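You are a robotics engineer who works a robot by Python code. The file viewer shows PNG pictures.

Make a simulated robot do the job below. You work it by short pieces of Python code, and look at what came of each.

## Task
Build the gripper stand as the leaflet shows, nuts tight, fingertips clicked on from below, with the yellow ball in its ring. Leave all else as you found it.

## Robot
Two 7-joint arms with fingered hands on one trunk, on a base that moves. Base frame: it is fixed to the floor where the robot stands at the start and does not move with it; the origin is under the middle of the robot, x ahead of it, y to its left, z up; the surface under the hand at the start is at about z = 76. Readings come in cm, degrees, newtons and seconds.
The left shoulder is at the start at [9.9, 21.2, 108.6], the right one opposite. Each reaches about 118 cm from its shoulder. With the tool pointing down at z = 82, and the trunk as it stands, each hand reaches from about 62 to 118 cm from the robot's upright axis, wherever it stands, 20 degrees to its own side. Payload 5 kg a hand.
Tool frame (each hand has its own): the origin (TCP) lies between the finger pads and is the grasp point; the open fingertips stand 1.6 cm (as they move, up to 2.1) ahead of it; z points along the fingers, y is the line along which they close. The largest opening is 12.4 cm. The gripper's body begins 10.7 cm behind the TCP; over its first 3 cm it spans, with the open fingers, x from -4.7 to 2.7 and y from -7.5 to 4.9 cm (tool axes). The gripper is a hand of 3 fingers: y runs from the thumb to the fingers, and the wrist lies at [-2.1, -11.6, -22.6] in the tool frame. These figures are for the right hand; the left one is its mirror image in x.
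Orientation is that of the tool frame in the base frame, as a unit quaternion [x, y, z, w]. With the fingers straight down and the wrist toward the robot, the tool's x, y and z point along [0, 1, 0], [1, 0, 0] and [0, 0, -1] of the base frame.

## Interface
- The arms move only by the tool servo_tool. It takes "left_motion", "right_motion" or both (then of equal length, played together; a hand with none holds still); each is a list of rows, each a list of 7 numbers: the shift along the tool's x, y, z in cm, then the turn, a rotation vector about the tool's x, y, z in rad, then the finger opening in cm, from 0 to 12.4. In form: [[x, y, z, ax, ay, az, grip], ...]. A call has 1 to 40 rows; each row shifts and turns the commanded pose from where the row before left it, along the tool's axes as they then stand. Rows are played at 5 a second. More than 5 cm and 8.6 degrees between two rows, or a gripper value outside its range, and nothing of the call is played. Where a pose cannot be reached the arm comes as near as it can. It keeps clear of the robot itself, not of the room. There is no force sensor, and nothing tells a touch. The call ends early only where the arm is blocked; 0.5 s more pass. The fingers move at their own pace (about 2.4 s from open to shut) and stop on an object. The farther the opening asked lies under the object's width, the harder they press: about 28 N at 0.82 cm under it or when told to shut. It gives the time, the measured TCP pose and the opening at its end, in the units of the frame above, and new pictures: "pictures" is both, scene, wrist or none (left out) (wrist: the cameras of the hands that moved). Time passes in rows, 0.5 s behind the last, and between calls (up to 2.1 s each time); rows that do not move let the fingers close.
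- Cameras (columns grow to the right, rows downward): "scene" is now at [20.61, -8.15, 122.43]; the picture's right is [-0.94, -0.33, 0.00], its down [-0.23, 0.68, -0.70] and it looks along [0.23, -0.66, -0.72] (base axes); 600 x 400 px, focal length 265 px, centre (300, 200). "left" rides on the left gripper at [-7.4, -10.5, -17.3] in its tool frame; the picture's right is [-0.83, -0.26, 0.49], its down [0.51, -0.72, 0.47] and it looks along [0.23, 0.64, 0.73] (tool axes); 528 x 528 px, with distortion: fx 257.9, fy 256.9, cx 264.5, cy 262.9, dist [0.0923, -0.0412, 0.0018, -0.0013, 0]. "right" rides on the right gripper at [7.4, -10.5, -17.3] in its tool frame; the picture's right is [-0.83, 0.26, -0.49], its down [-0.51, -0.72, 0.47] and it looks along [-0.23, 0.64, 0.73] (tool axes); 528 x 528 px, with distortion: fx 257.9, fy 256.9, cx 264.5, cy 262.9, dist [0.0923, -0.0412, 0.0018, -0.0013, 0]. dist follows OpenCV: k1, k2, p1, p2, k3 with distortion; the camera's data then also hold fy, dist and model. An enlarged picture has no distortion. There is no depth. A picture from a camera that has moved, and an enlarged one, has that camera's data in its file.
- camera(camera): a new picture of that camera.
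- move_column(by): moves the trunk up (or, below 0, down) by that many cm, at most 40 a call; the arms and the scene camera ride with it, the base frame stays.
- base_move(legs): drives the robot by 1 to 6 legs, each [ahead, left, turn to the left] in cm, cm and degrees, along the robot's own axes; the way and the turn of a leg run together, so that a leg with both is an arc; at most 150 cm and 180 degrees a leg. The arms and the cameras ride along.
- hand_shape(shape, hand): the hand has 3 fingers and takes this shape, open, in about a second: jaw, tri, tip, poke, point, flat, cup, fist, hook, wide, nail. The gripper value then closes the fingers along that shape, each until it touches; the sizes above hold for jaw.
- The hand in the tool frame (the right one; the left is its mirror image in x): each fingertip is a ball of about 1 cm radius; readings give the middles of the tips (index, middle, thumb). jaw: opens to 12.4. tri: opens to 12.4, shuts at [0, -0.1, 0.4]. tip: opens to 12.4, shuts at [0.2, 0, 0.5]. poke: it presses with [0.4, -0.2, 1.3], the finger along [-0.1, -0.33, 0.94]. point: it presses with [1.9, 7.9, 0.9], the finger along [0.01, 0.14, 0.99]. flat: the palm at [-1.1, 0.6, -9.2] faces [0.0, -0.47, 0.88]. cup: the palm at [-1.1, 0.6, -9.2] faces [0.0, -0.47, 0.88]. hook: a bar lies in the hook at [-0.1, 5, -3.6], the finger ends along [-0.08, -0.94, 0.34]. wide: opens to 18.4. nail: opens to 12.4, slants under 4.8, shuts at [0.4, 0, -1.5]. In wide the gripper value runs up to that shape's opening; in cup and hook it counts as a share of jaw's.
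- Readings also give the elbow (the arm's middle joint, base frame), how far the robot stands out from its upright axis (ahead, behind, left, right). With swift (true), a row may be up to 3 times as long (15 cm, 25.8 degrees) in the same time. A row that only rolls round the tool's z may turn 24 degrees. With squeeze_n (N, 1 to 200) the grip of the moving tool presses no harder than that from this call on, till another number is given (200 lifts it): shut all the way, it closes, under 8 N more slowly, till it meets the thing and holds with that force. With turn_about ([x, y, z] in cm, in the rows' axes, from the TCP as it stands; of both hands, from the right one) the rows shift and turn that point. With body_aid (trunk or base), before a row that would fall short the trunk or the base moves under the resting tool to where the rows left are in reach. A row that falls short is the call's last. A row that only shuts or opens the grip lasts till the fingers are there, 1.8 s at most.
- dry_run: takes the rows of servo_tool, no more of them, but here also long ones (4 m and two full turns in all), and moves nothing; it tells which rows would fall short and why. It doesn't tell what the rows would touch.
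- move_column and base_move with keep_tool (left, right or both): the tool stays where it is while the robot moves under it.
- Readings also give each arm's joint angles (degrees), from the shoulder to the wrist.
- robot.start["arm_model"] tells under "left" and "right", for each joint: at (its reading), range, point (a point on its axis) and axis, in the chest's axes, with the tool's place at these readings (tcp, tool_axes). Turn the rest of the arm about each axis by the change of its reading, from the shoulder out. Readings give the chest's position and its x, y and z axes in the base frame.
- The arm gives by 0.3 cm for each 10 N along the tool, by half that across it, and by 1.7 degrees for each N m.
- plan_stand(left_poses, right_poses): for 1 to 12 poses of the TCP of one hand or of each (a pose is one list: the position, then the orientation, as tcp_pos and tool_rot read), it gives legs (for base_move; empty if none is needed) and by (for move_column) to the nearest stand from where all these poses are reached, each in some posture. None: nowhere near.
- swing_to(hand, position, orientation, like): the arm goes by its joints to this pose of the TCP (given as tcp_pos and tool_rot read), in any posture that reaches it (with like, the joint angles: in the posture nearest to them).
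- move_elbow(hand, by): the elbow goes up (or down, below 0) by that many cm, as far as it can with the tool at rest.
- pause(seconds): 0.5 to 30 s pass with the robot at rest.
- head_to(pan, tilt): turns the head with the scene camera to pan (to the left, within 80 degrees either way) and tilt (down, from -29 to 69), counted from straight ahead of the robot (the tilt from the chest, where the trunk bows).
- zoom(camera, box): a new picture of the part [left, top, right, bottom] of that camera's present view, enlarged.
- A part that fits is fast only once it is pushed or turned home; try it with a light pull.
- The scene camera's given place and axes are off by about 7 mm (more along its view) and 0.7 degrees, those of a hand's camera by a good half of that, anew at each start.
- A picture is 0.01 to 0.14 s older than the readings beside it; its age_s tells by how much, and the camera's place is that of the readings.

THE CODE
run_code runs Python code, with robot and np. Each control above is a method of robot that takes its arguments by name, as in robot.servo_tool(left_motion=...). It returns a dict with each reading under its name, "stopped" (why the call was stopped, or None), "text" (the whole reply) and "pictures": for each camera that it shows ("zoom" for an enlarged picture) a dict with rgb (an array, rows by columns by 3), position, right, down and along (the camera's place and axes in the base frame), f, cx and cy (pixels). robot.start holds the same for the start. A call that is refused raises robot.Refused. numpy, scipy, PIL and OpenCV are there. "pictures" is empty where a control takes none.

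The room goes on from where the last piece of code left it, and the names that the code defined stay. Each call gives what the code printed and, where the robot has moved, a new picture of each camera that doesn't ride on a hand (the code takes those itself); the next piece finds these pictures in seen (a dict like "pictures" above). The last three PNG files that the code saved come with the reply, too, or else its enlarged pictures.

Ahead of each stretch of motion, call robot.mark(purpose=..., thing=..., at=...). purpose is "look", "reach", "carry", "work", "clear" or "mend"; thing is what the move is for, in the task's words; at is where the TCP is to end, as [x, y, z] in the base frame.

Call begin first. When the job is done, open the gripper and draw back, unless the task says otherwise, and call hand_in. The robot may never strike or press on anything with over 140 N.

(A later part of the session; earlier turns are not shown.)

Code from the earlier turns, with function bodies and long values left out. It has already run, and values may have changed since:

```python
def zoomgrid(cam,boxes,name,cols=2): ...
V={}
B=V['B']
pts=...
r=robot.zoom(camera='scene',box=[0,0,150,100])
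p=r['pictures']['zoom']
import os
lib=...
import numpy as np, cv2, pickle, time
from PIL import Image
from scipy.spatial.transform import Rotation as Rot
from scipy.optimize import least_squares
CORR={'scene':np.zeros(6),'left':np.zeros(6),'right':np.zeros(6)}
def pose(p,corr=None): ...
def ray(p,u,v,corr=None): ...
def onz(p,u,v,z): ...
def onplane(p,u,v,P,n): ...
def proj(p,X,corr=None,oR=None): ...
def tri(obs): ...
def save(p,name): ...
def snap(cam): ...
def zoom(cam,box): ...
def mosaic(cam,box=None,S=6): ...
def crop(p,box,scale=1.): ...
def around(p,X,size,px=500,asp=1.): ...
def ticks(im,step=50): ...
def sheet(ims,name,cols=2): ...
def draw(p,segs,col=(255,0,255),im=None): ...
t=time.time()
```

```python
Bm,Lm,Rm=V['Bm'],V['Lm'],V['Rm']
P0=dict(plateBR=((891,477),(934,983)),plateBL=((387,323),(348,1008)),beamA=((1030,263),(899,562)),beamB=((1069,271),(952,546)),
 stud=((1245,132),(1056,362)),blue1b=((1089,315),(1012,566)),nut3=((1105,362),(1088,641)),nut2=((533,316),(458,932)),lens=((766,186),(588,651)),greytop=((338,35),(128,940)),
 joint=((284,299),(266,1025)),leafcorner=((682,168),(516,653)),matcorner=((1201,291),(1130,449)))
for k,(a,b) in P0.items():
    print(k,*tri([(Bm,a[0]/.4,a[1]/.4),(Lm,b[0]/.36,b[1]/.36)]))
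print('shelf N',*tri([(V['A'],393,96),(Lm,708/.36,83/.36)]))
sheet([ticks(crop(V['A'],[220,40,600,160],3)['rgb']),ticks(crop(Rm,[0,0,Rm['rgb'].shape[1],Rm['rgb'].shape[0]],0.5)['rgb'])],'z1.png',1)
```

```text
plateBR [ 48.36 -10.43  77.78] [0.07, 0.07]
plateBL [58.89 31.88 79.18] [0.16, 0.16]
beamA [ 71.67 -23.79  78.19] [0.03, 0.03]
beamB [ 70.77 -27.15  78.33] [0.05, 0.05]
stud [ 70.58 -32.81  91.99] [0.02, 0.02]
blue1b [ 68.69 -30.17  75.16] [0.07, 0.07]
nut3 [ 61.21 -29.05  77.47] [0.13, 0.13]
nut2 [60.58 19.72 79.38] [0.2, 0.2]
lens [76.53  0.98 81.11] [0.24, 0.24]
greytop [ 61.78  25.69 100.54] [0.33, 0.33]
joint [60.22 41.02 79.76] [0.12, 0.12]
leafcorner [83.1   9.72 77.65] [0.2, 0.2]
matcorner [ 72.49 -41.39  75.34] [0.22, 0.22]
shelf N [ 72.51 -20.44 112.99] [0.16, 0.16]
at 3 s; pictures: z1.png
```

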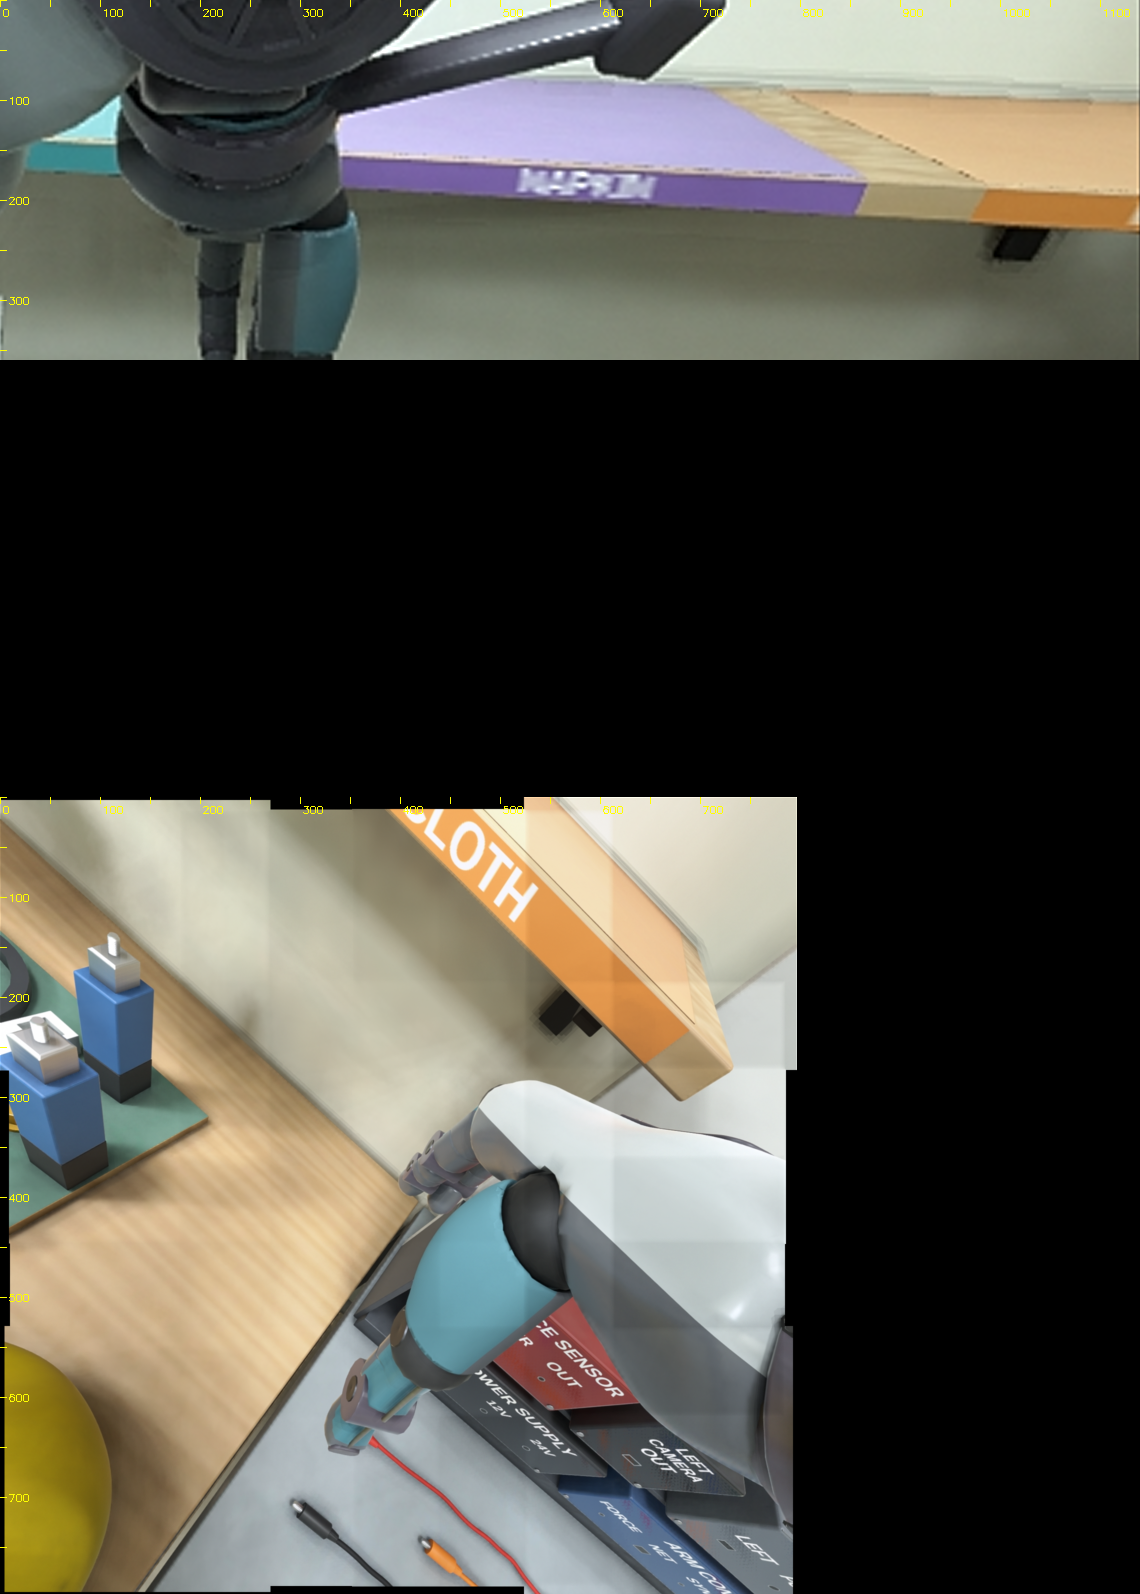

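```python
S_=V['S']
obs=[(S_,243.5,200),(S_,252,228),(S_,275,243),(S_,300,246),(S_,325,239),(S_,250,175),(S_,262,158),(S_,347,185),
 (Bm,1289/.4,670/.4),(Bm,1320/.4,592/.4),(Bm,1400/.4,544/.4),(Bm,1318/.4,765/.4),
 (Rm,8/.5,(1343-797)/.5),(Rm,75/.5,(1385-797)/.5),(Rm,111/.5,(1480-797)/.5),(Rm,83/.5,(1585-797)/.5)]
def f(x):
    return [np.linalg.norm(np.cross(x[:3]-ray(*o)[0],ray(*o)[1]))-x[3] for o in obs]
s=least_squares(f,[36,-48,84,8]); print(s.x,np.array(s.fun))
th=np.radians(-14.3); Ea=np.array([np.cos(th),np.sin(th),0]); Eb=np.array([-np.sin(th),np.cos(th),0]); Ez=np.array([0,0,1.])
ab=lambda X:np.array([X@Ea,X@Eb,X[2]])
print('ball ab',ab(s.x[:3]))
print('grey2 top',*tri([(S_,295,247),(Bm,1480/.4,860/.4)]))
print('leaf top right',*tri([(V['A'],221,138),(V['A'],221,138)]) if 0 else '', ab(onplane(V['A'],221,138,[65.3,14.8,76],Eb)))
print('cab',ab(onz(Bm,140/.4,250/.4,0)),ab(onz(Bm,0,115/.4,0)))
save(crop(S_,[220,130,370,260],5),'z1.png')
q=[0.707,0.707,0,0]
for P in ([26,-21.5,95],[38.6,-5.2,97],[69,-32,86],[38.6,-5.2,118]):
    print(P,robot.plan_stand(right_poses=[P+q])['text'])
```

```text
[ 33.83 -44.04  83.88  10.4 ] [ 0.22  0.44 -0.23 -0.53 -0.18 -0.07  0.07  0.1   0.21  0.03 -0.33  0.47 -0.22 -0.14  0.13  0.02]
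ball ab [ 43.66 -34.32  83.88]
grey2 top [ 26.01 -23.41  97.52] [0.72, 0.72]
leaf top right [ 75.39  30.47 103.29]
cab [ 98.31 195.69   0.  ] [130.9  279.27   0.  ]
[26, -21.5, 95] legs: [[7.5, 15.0, 0.0]]
by: -20.0
[38.6, -5.2, 97] legs: [[-15.0, 0.0, 0.0]]
by: 0.0
[69, -32, 86] legs: []
by: 0.0
[38.6, -5.2, 118] legs: []
by: -10.0
at 3 s; pictures: scene, z1.png
```

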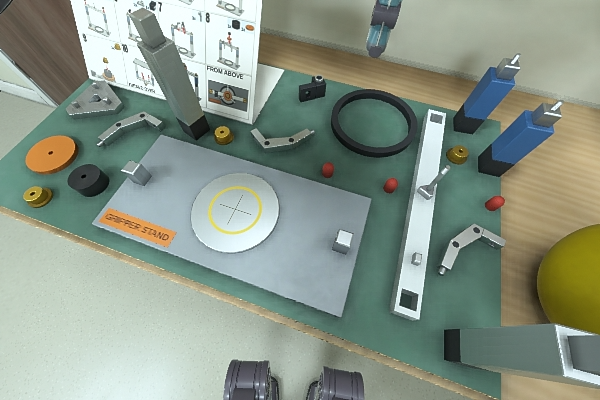

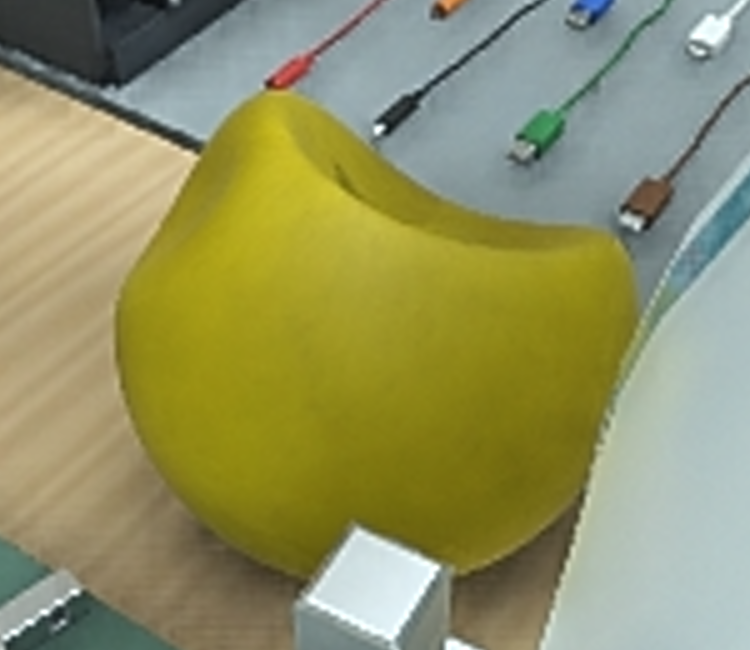

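```python
for uv in [(276,148),(300,170),(343,175)]:
    o,d=ray(S_,*uv)
    print([ (o+d*t).round(1) for t in (40,45,50,55)])
lib2=r'''
AM=robot.start['arm_model']
def _rot(ax,a):
    x,y,z=ax; c=np.cos(a); s=np.sin(a); C=1-c
    return np.array([[c+x*x*C,x*y*C-z*s,x*z*C+y*s],[y*x*C+z*s,c+y*y*C,y*z*C-x*s],[z*x*C-y*s,z*y*C+x*s,c+z*z*C]])
ARM={}
for h in ('left','right'):
    m=AM[h]; ax=np.array(m['axis'],float); ax/=np.linalg.norm(ax,axis=1)[:,None]
    R0=np.array(m['tool_axes'],float).T; U,_,Wt=np.linalg.svd(R0)
    ARM[h]=dict(at=np.array(m['at']),rng=np.array(m['range']),pt=np.array(m['point'],float),ax=ax,tcp=np.array(m['tcp'],float),R=U@Wt)
def fk(h,q):
    m=ARM[h]; R=np.eye(3); t=np.zeros(3); P=[];A=[]
    for i in range(7):
        P.append(R@m['pt'][i]+t); A.append(R@m['ax'][i])
        Ri=_rot(m['ax'][i],np.radians(q[i]-m['at'][i])); t=t+R@(m['pt'][i]-Ri@m['pt'][i]); R=R@Ri
    return R@m['tcp']+t,R@m['R'],np.array(P),np.array(A)
def chest(st):
    return np.array(st['chest position'],float),np.array(st['chest axes'],float).T
def ik(h,p,R,q0,ch,iters=60,center=0.0):
    c,Rc=ch; p=Rc.T@(np.array(p,float)-c); R=Rc.T@R; m=ARM[h]; q=np.array(q0,float); lo,hi=m['rng'].T; mid=(lo+hi)/2; half=(hi-lo)/2
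    for it in range(iters):
        pp,RR,P,A=fk(h,q)
        e=np.r_[p-pp,20*Rot.from_matrix(R@RR.T).as_rotvec()]
        J=np.vstack([np.cross(A,pp-P).T,20*A.T])
        u=(q-mid)/half; w=1/(1+8*np.abs(u)**8)
        Jw=J*w; Ji=(Jw.T@np.linalg.inv(Jw@J.T+0.5*np.eye(6)))
        dq=Ji@e
        if center and it<iters-8:
            g=-center*u**5*np.radians(30)*100/half; dq=dq+g-Ji@(J@g)
        n=np.abs(dq).max(); dq*=min(1,0.35/max(n,1e-9))
        q=np.clip(q+np.degrees(dq),lo,hi)
        if not center and np.linalg.norm(e)<0.01: break
    pp,RR,P,A=fk(h,q); err=np.linalg.norm(np.r_[p-pp,20*Rot.from_matrix(R@RR.T).as_rotvec()])
    return q,err,np.min(np.minimum(q-lo,hi-q)),P@Rc.T+c
def Rdown(yaw):
    a=np.radians(yaw); y=np.array([np.cos(a),np.sin(a),0]); z=np.array([0,0,-1.]); return np.stack([np.cross(y,z),y,z],1)
def quat(R): return Rot.from_matrix(R).as_quat().tolist()
'''
open('lib2.py','w').write(lib2); exec(lib2)
st=robot.start; ch=chest(st)
for h in ('left','right'):
    pp,RR,P,A=fk(h,st[h+'_joint angles']); print(P@ch[1].T+ch[0], ch[1]@pp+ch[0], np.linalg.norm(P[3]-P[1]),np.linalg.norm(P[5]-P[3]))
print(robot.dry_run(right_motion=[[38.6,-26,4,0,0,0,8]])['text'])
print(robot.dry_run(right_motion=[[55,-13.4,2,0,0,0,8]])['text'])
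```

```text
[array([ 34.7, -37.9,  99.7]), array([ 36.4, -41.7,  96.9]), array([ 38.2, -45.4,  94.1]), array([ 40. , -49.1,  91.2])]
[array([ 30.7, -37.4,  97.1]), array([ 32. , -41. ,  93.9]), array([ 33.3, -44.7,  90.7]), array([ 34.5, -48.3,  87.6])]
[array([ 24.4, -38.6,  96.8]), array([ 24.9, -42.5,  93.6]), array([ 25.4, -46.3,  90.4]), array([ 25.8, -50.1,  87.2])]
[[  9.89  12.69 108.74]
 [  9.89  21.07 108.74]
 [ 23.04  26.82 108.66]
 [ 55.04  37.26 110.03]
 [ 55.23  23.96 115.98]
 [ 48.32  -3.21 126.75]
 [ 51.63  -3.2  122.37]] [ 59.9   -5.33 104.21] 47.9748663198264 44.3040336764047
[[  9.89 -12.9  108.74]
 [  9.89 -21.27 108.74]
 [  8.32 -34.45 103.29]
 [  7.41 -66.36  92.55]
 [ 18.63 -67.44 101.8 ]
 [ 40.34 -62.4  121.93]
 [ 43.65 -62.41 117.54]] [ 51.9  -60.28  99.37] 47.97575760315092 44.30674331489211
right hand would fall short: row 1 (row 1: joint 4 at its end (1 is at the shoulder); short by 28.9 cm and 0.0 degrees; no clear posture reaches the last pose from here; it does with the base -21.2 cm ahead and 21.2 to the left; with body_aid the robot looks for a place from which the rows are in reach)
right fingertips at the last pose, as now bent (base frame): [[33.0, -20.7, 94.9], [33.1, -23.2, 94.8], [18.7, -21.6, 95.1]]
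right hand would fall short: row 1 (row 1: joint 4 at its end (1 is at the shoulder); short by 35.8 cm and 0.0 degrees; no clear posture reaches the last pose from here; it does with the base -14.1 cm ahead and 14.1 to the left and the trunk moved by -15.0; it does with the tool turned by [0.0, 30.0, 0.0] degrees about the base axes; with body_aid the robot looks for a place from which the rows are in reach)
right fingertips at the last pose, as now bent (base frame): [[45.6, -4.3, 96.9], [45.7, -6.8, 96.8], [31.3, -5.2, 97.1]]
at 3 s; pictures: scene
```

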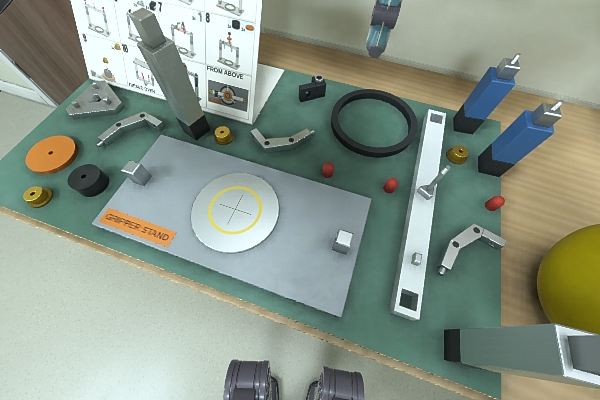

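```python
def show(r,keys=('clock','stopped','left_tcp_pos','left_tool_rot','left_width','left_joint angles','left_elbow','right_tcp_pos','right_tool_rot','right_width','right_joint angles','right_elbow','robot x, y, heading','chest position','chest axes','trunk travel left (down, up)','head pan, tilt')):
    for k in keys:
        if k in r: print(k,r[k])
robot.mark(purpose="reach", thing="a stand in front of the gripper stand's plate", at=[48.6,8.0,128])
r=robot.base_move(legs=[[-7,5,0]]); show(r,('stopped','robot x, y, heading'))
if not r['stopped']:
    r=robot.move_column(by=24); show(r); ST=r
```

```text
stopped None
robot x, y, heading [-7.1, 4.99, -0.1]
clock 8.0
stopped None
left_tcp_pos [53.14, -0.24, 127.96]
left_tool_rot [0.707, 0.707, -0.001, -0.001]
left_width 12.34
left_joint angles [101.3, 22.1, -60.3, 118.3, 57.7, -115.1, 78.3]
left_elbow [42.5, 41.24, 130.16]
right_tcp_pos [45.23, -55.08, 123.13]
right_tool_rot [0.707, 0.707, -0.001, -0.002]
right_width 12.37
right_joint angles [19.3, 66.7, 36.0, 113.7, 72.2, -96.6, 9.2]
right_elbow [0.78, -60.83, 116.24]
robot x, y, heading [-7.12, 5.01, -0.1]
chest position [-4.6, 5.06, 133.63]
chest axes [[0.9555, 0.0001, -0.295], [-0.0001, 1.0, 0.0002], [0.295, -0.0001, 0.9555]]
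trunk travel left (down, up) [-51.5, 4.8]
head pan, tilt [5.0, 62.1]
at 8 s; pictures: scene
```

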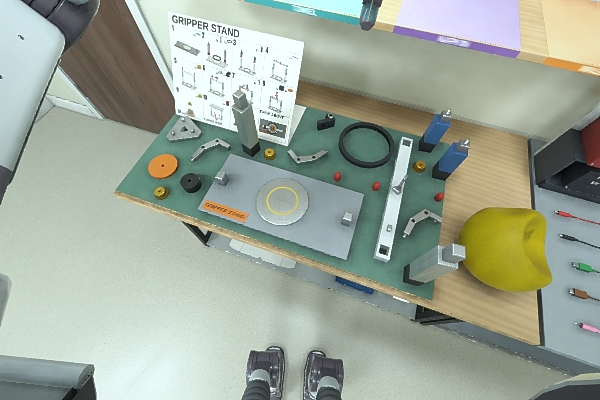

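```python
lib=lib.replace("            T.append(zoom(cam,[x,y,x+tw,y+th]))","""            t=zoom(cam,[x,y,x+tw,y+th])
            ref=full[int(y):int(y+th)+1,int(x):int(x+tw)+1].reshape(-1,3).mean(0); a=np.asarray(t['rgb']).astype(np.float32)
            t['rgb']=a*(ref/np.maximum(a.reshape(-1,3).mean(0),1)); T.append(t)""").replace("    T=[]\n","    T=[]; full=np.asarray(snap(cam)['rgb']).astype(float)\n")
open('lib1.py','w').write(lib); exec(lib)
V['C']=mosaic('scene',[105,10,560,320])
V['CL']=mosaic('left',[0,200,528,528],S=5)
V['CR']=mosaic('right',[0,100,330,528],S=5)
sheet([zoom('scene',[165,10,245,80]),zoom('scene',[230,25,310,95]),zoom('scene',[0,260,200,400]),zoom('scene',[440,190,570,300])],'z1.png')
sheet([snap('left'),snap('right')],'z2.png')
```

```text
at 8 s; pictures: z1.png, z2.png
```

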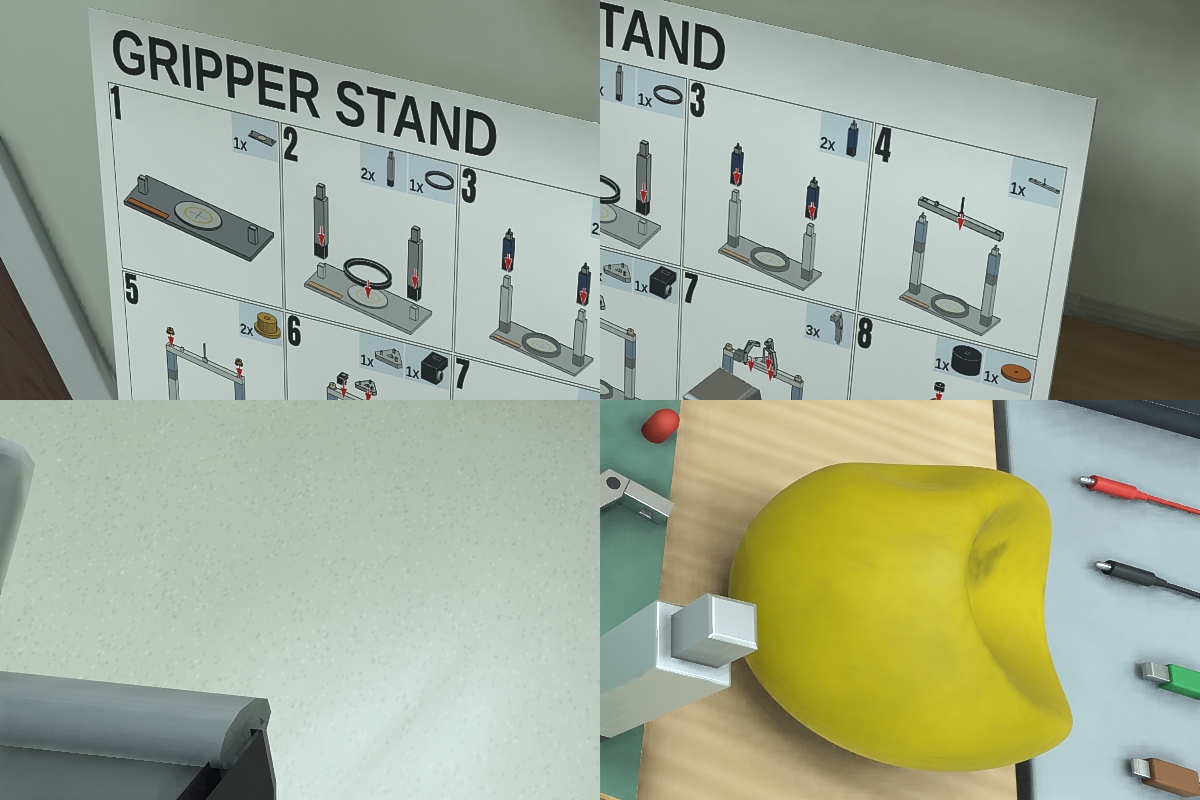

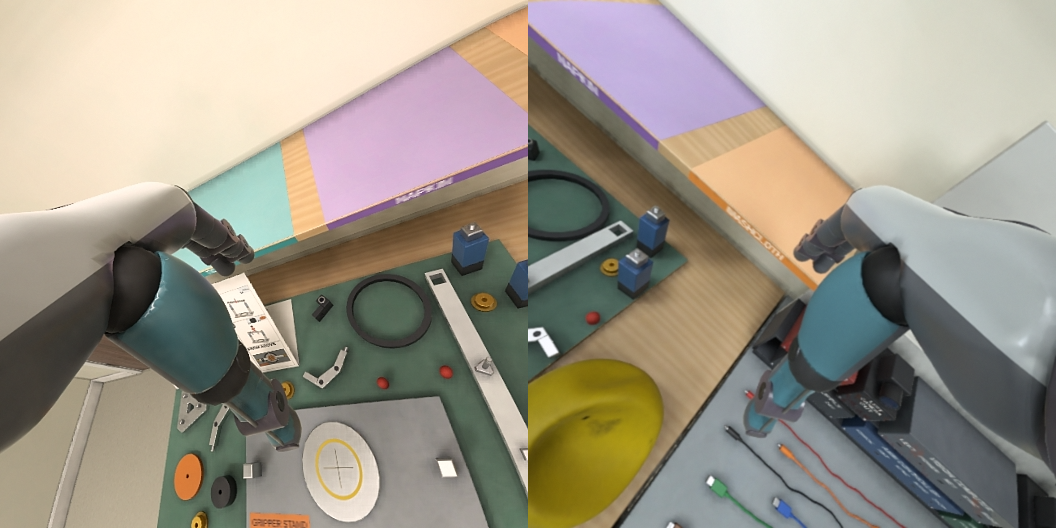

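```python
for k in ('C','CL','CR'): print(k,V[k]['rgb'].shape)
Cc=crop(V['C'],[0,300,2300,1800],0.55); CLc=crop(V['CL'],[700,0,2700,1750],0.5); CRc=crop(V['CR'],[0,0,1100,1500],0.55)
save(Cc,'z1.png'); save(CLc,'z2.png'); save(CRc,'z3.png')
```

```text
C (1859, 2729, 3)
CL (1651, 2637, 3)
CR (2139, 1646, 3)
at 8 s; pictures: z1.png, z2.png, z3.png
```

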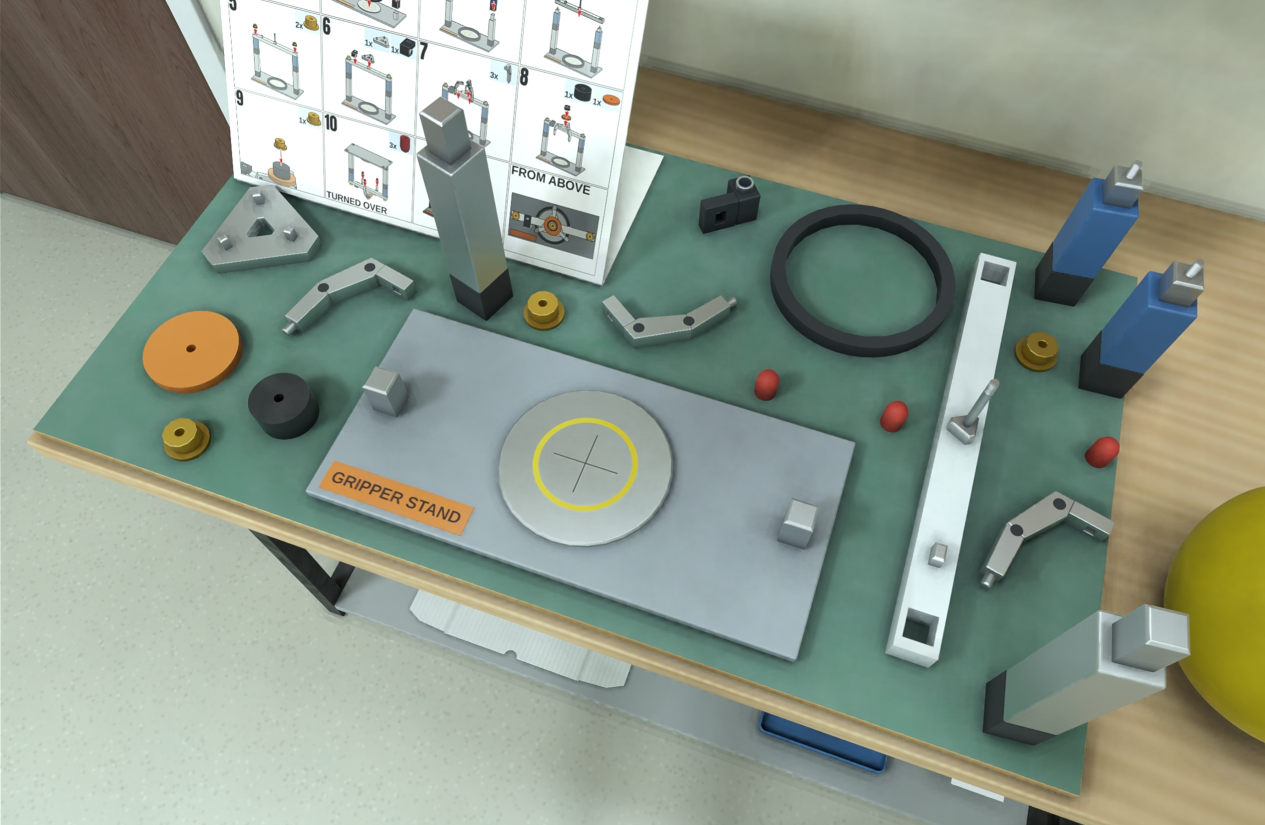

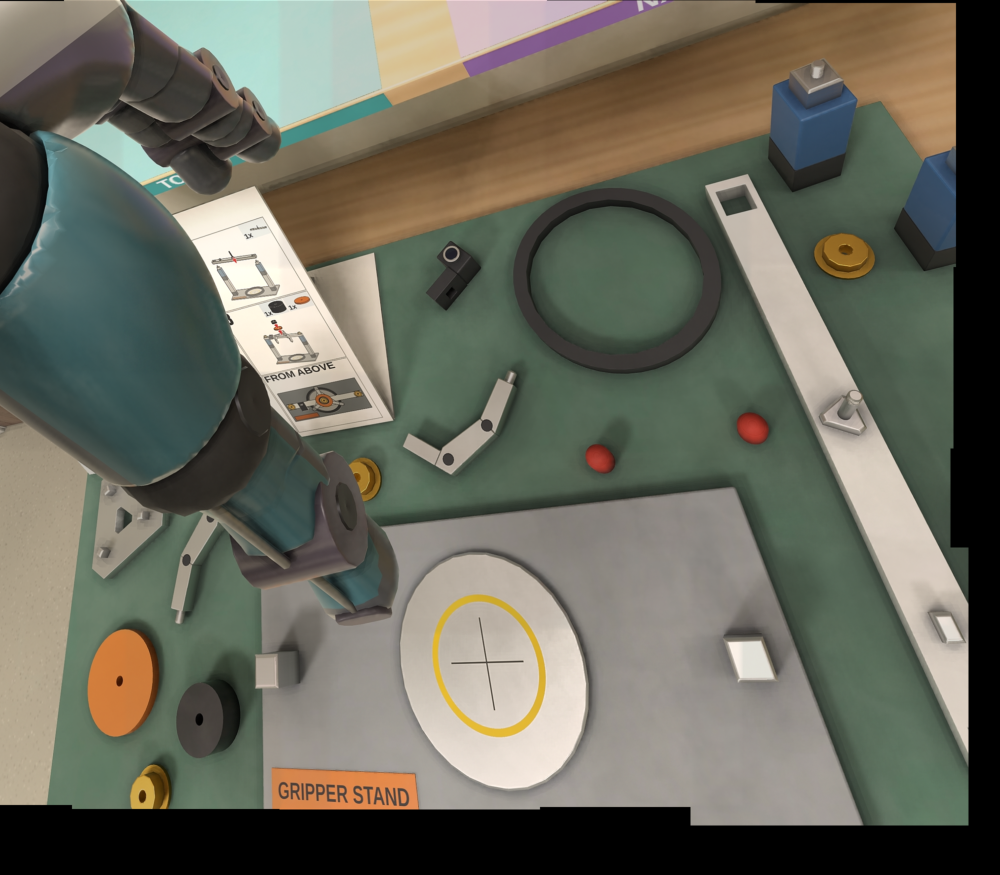

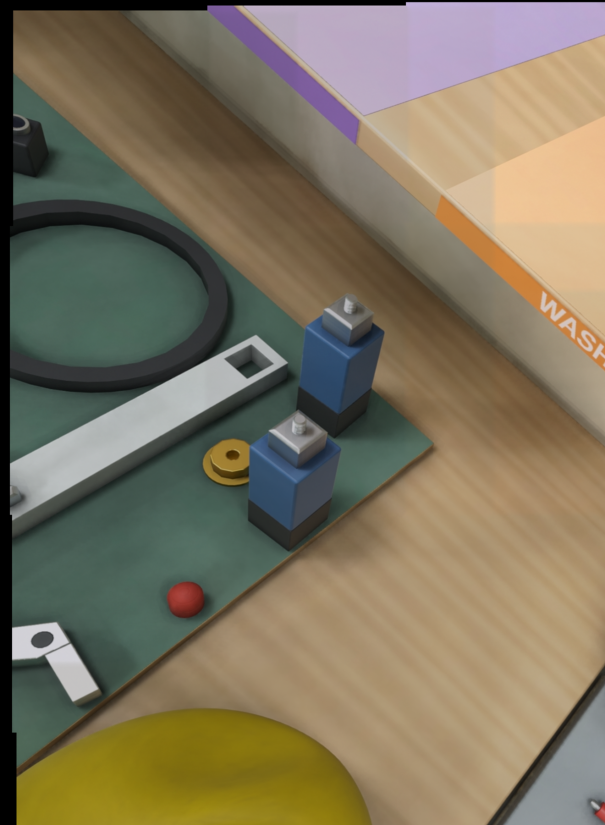

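```python
Bc=crop(Bm,[0,0,3600,2400],.4); Lc=crop(Lm,[0,0,3200,3200],.36); Rc=crop(Rm,[0,0,1600,1600],.5)
VW=dict(B=Bc,L=Lc,C=Cc,CL=CLc,CR=CRc,R=Rc)
PT=dict(plateBR=dict(B=(891,477),L=(934,983),C=(855,441),CL=(735,488)),plateBL=dict(B=(387,323),L=(348,1008),C=(414,309)),
plateFL=dict(B=(221,536),C=(306,490)),plateFR=dict(B=(819,762),C=(796,659)),
beamA=dict(B=(1030,263),L=(899,562),C=(981,254),CL=(705,186),CR=(256,336)),beamB=dict(B=(1069,271),L=(952,546),C=(1016,262),CL=(747,175),CR=(287,363)),
stud1=dict(B=(1245,132),L=(1056,362),C=(1137,164),CL=(818,65),CR=(350,301),R=(113,141)),stud2=dict(B=(1347,244),C=(1199,263),CR=(299,419),R=(39,225)),
nut3=dict(B=(1105,362),L=(1088,641),C=(1041,344),CL=(846,250),CR=(232,455)),nut2=dict(B=(533,316),L=(458,932),C=(542,303)),
lens=dict(B=(766,186),L=(588,651),C=(744,182),CL=(451,253)),j1=dict(B=(284,299),L=(266,1025),C=(323,287),CL=(186,559)),
j2a=dict(B=(640,343),C=(639,327),CL=(448,459)),j2b=dict(B=(698,336),C=(689,321),CL=(487,425)),j3=dict(B=(1143,552),C=(1060,504),CR=(42,639)),
cross=dict(B=(565,502),C=(585,463),CL=(487,662)),orange=dict(B=(121,367),C=(191,348),CL=(119,681)),spacer=dict(B=(201,423),C=(279,398),CL=(199,719)),
nut1=dict(B=(78,465),C=(180,432),CL=(142,796)),leafc=dict(B=(682,168),L=(516,653),C=(663,155),CL=(375,254)),
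matc=dict(B=(1201,291),L=(1130,449),C=(1137,277),CL=(880,102),CR=(433,443),R=(207,322)),rod=dict(B=(1074,402),C=(995,383),CL=(854,397)))
names=list(PT); vn=list(VW)
X0=np.array([tri([(VW[v],*uv) for v,uv in PT[n].items()])[0] for n in names])
same=[['plateBR','plateBL','plateFL','plateFR'],['beamA','beamB'],['stud1','stud2'],['nut1','nut2','nut3'],['j1','j2a','j2b','j3']]
def res(x):
    for i,c in enumerate(('scene','left','right')): CORR[c]=x[6*i:6*i+6]
    for i,v in enumerate(vn): VW[v]['adj']=x[18+6*i:24+6*i]
    X=x[18+6*len(vn):].reshape(-1,3); out=[]
    for v in vn:
        idx=[i for i,n in enumerate(names) if v in PT[n]]
        out+=list(((proj(VW[v],X[idx])-np.array([PT[names[i]][v] for i in idx]))/1.0).ravel())
    for g in same:
        z=X[[names.index(n) for n in g],2]; out+=list((z-z.mean())/0.05)
    out+=list(x[:6]/np.array([.35,.35,.6,.45,.45,.45]))+list(x[6:12]/np.array([.22,.22,.35,.27,.27,.27]))+list(x[12:18]/np.array([.22,.22,.35,.27,.27,.27]))
    out+=list(x[18:18+6*len(vn)]/0.1)
    return np.array(out)
s=least_squares(res,np.r_[np.zeros(18+6*len(vn)),X0.ravel()],loss='soft_l1'); r=res(s.x)
print(CORR); print({v:VW[v]['adj'] for v in vn}); print('rms',np.sqrt(np.mean(r**2)))
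XP=dict(zip(names,s.x[18+6*len(vn):].reshape(-1,3)))
for n in names: print(n,XP[n])
for v,k in dict(B='Bm',L='Lm',C='C',CL='CL',CR='CR',R='Rm').items(): V[k]['adj']=VW[v]['adj'].copy()
```

```text
{'scene': array([-0.12, -0.54, -0.22, -0.39,  0.61, -0.39]), 'left': array([ 0.34,  0.17,  0.37,  0.19,  0.27, -0.  ]), 'right': array([ 0.07, -0.07, -0.48, -0.03, -0.09, -0.1 ])}
{'B': array([ 0.03,  0.01, -0.01, -0.  ,  0.02, -0.  ]), 'L': array([ 0.02,  0.04, -0.03,  0.03, -0.03, -0.02]), 'C': array([-0.01,  0.01,  0.03, -0.02, -0.01,  0.  ]), 'CL': array([-0.03, -0.05, -0.02, -0.06,  0.02, -0.  ]), 'CR': array([-0.05, -0.02, -0.01, -0.02,  0.09,  0.02]), 'R': array([ 0.05,  0.02,  0.05,  0.02, -0.07, -0.01])}
rms 0.5024258803633148
plateBR [ 48.42 -10.74  78.51]
plateBL [59.22 31.73 78.52]
plateFL [39.13 36.94 78.51]
plateFR [28.19 -5.56 78.51]
beamA [ 70.71 -23.55  79.7 ]
beamB [ 69.88 -26.88  79.71]
stud1 [ 69.01 -31.57  93.73]
stud2 [ 58.56 -34.63  93.74]
nut3 [ 60.58 -28.63  79.05]
nut2 [60.78 19.37 79.06]
lens [76.28  0.55 81.36]
j1 [60.57 40.89 79.06]
j2a [58.77  9.81 79.07]
j2b [60.    5.08 79.06]
j3 [ 43.72 -28.06  79.06]
cross [43.75 13.11 79.11]
orange [52.78 51.76 78.33]
spacer [47.18 41.06 80.12]
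nut1 [43.43 49.34 79.06]
leafc [82.96  9.22 77.68]
matc [ 71.24 -40.32  77.35]
rod [ 49.73 -19.88  87.75]
at 8 s; pictures: none, as the robot has not moved
```

```python
lib3=r'''
def ortho(p,c,size,px=480,yaw=0,ex=None,ey=None,grid=1.):
    """picture of the plane through c; right = ex, up = ey"""
    a=np.radians(yaw)
    if ex is None: ey=np.array([np.cos(a),np.sin(a),0]); ex=np.array([np.sin(a),-np.cos(a),0])
    g=(np.arange(px)+.5-px/2)*size/px
    X=np.array(c,float)+g[None,:,None]*ex-g[:,None,None]*ey
    U=(proj(p,X.reshape(-1,3))-.5).reshape(px,px,2).astype(np.float32)
    im=cv2.remap(np.asarray(p['rgb']).astype(np.uint8),U[...,0],U[...,1],cv2.INTER_CUBIC)
    if grid:
        n=int(size/2/grid)
        for i in range(-n,n+1):
            x=int(round(px/2+i*grid*px/size-.5))
            for j in range(-n,n+1):
                y=int(round(px/2+j*grid*px/size-.5)); cv2.circle(im,(x,y),2 if i==0 and j==0 else 1,(255,0,255) if i and j else (255,255,0),-1)
    return im
def bright(im,g=0.6): return (255*(np.asarray(im)/255.)**g).astype(np.uint8)
'''
open('lib3.py','w').write(lib3); exec(lib3)
yb=np.degrees(np.arctan2(*(lambda d:(d[1],d[0]))((XP['beamA']+XP['beamB'])/2-XP['rod']))); print(yb)
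sheet([ortho(V['CL'],[59.5,8,79.06],16,640),ortho(Bm,[43,-26,79.06],16,640),
 ortho(V['C'],[66.5,50,78.8],16,640),bright(ortho(V['CL'],[75,1.5,80.5],8,640))],'z1.png')
sheet([ortho(V['CL'],[49.7,-19.9,80.9],8,480,yb),ortho(Bm,[49.7,-19.9,80.9],8,480,yb),ortho(Bm,[38.5,-17.9,80.9],8,480,yb),ortho(Bm,[31,-16.6,79.7],8,480,yb),ortho(V['CL'],[38.9,-5.2,82.1],8,480,-14.3),ortho(Bm,[26,-21.5,97.3],8,480,0)],'z2.png',3)
```

```text
-14.548343616899379
at 8 s; pictures: z1.png, z2.png
```

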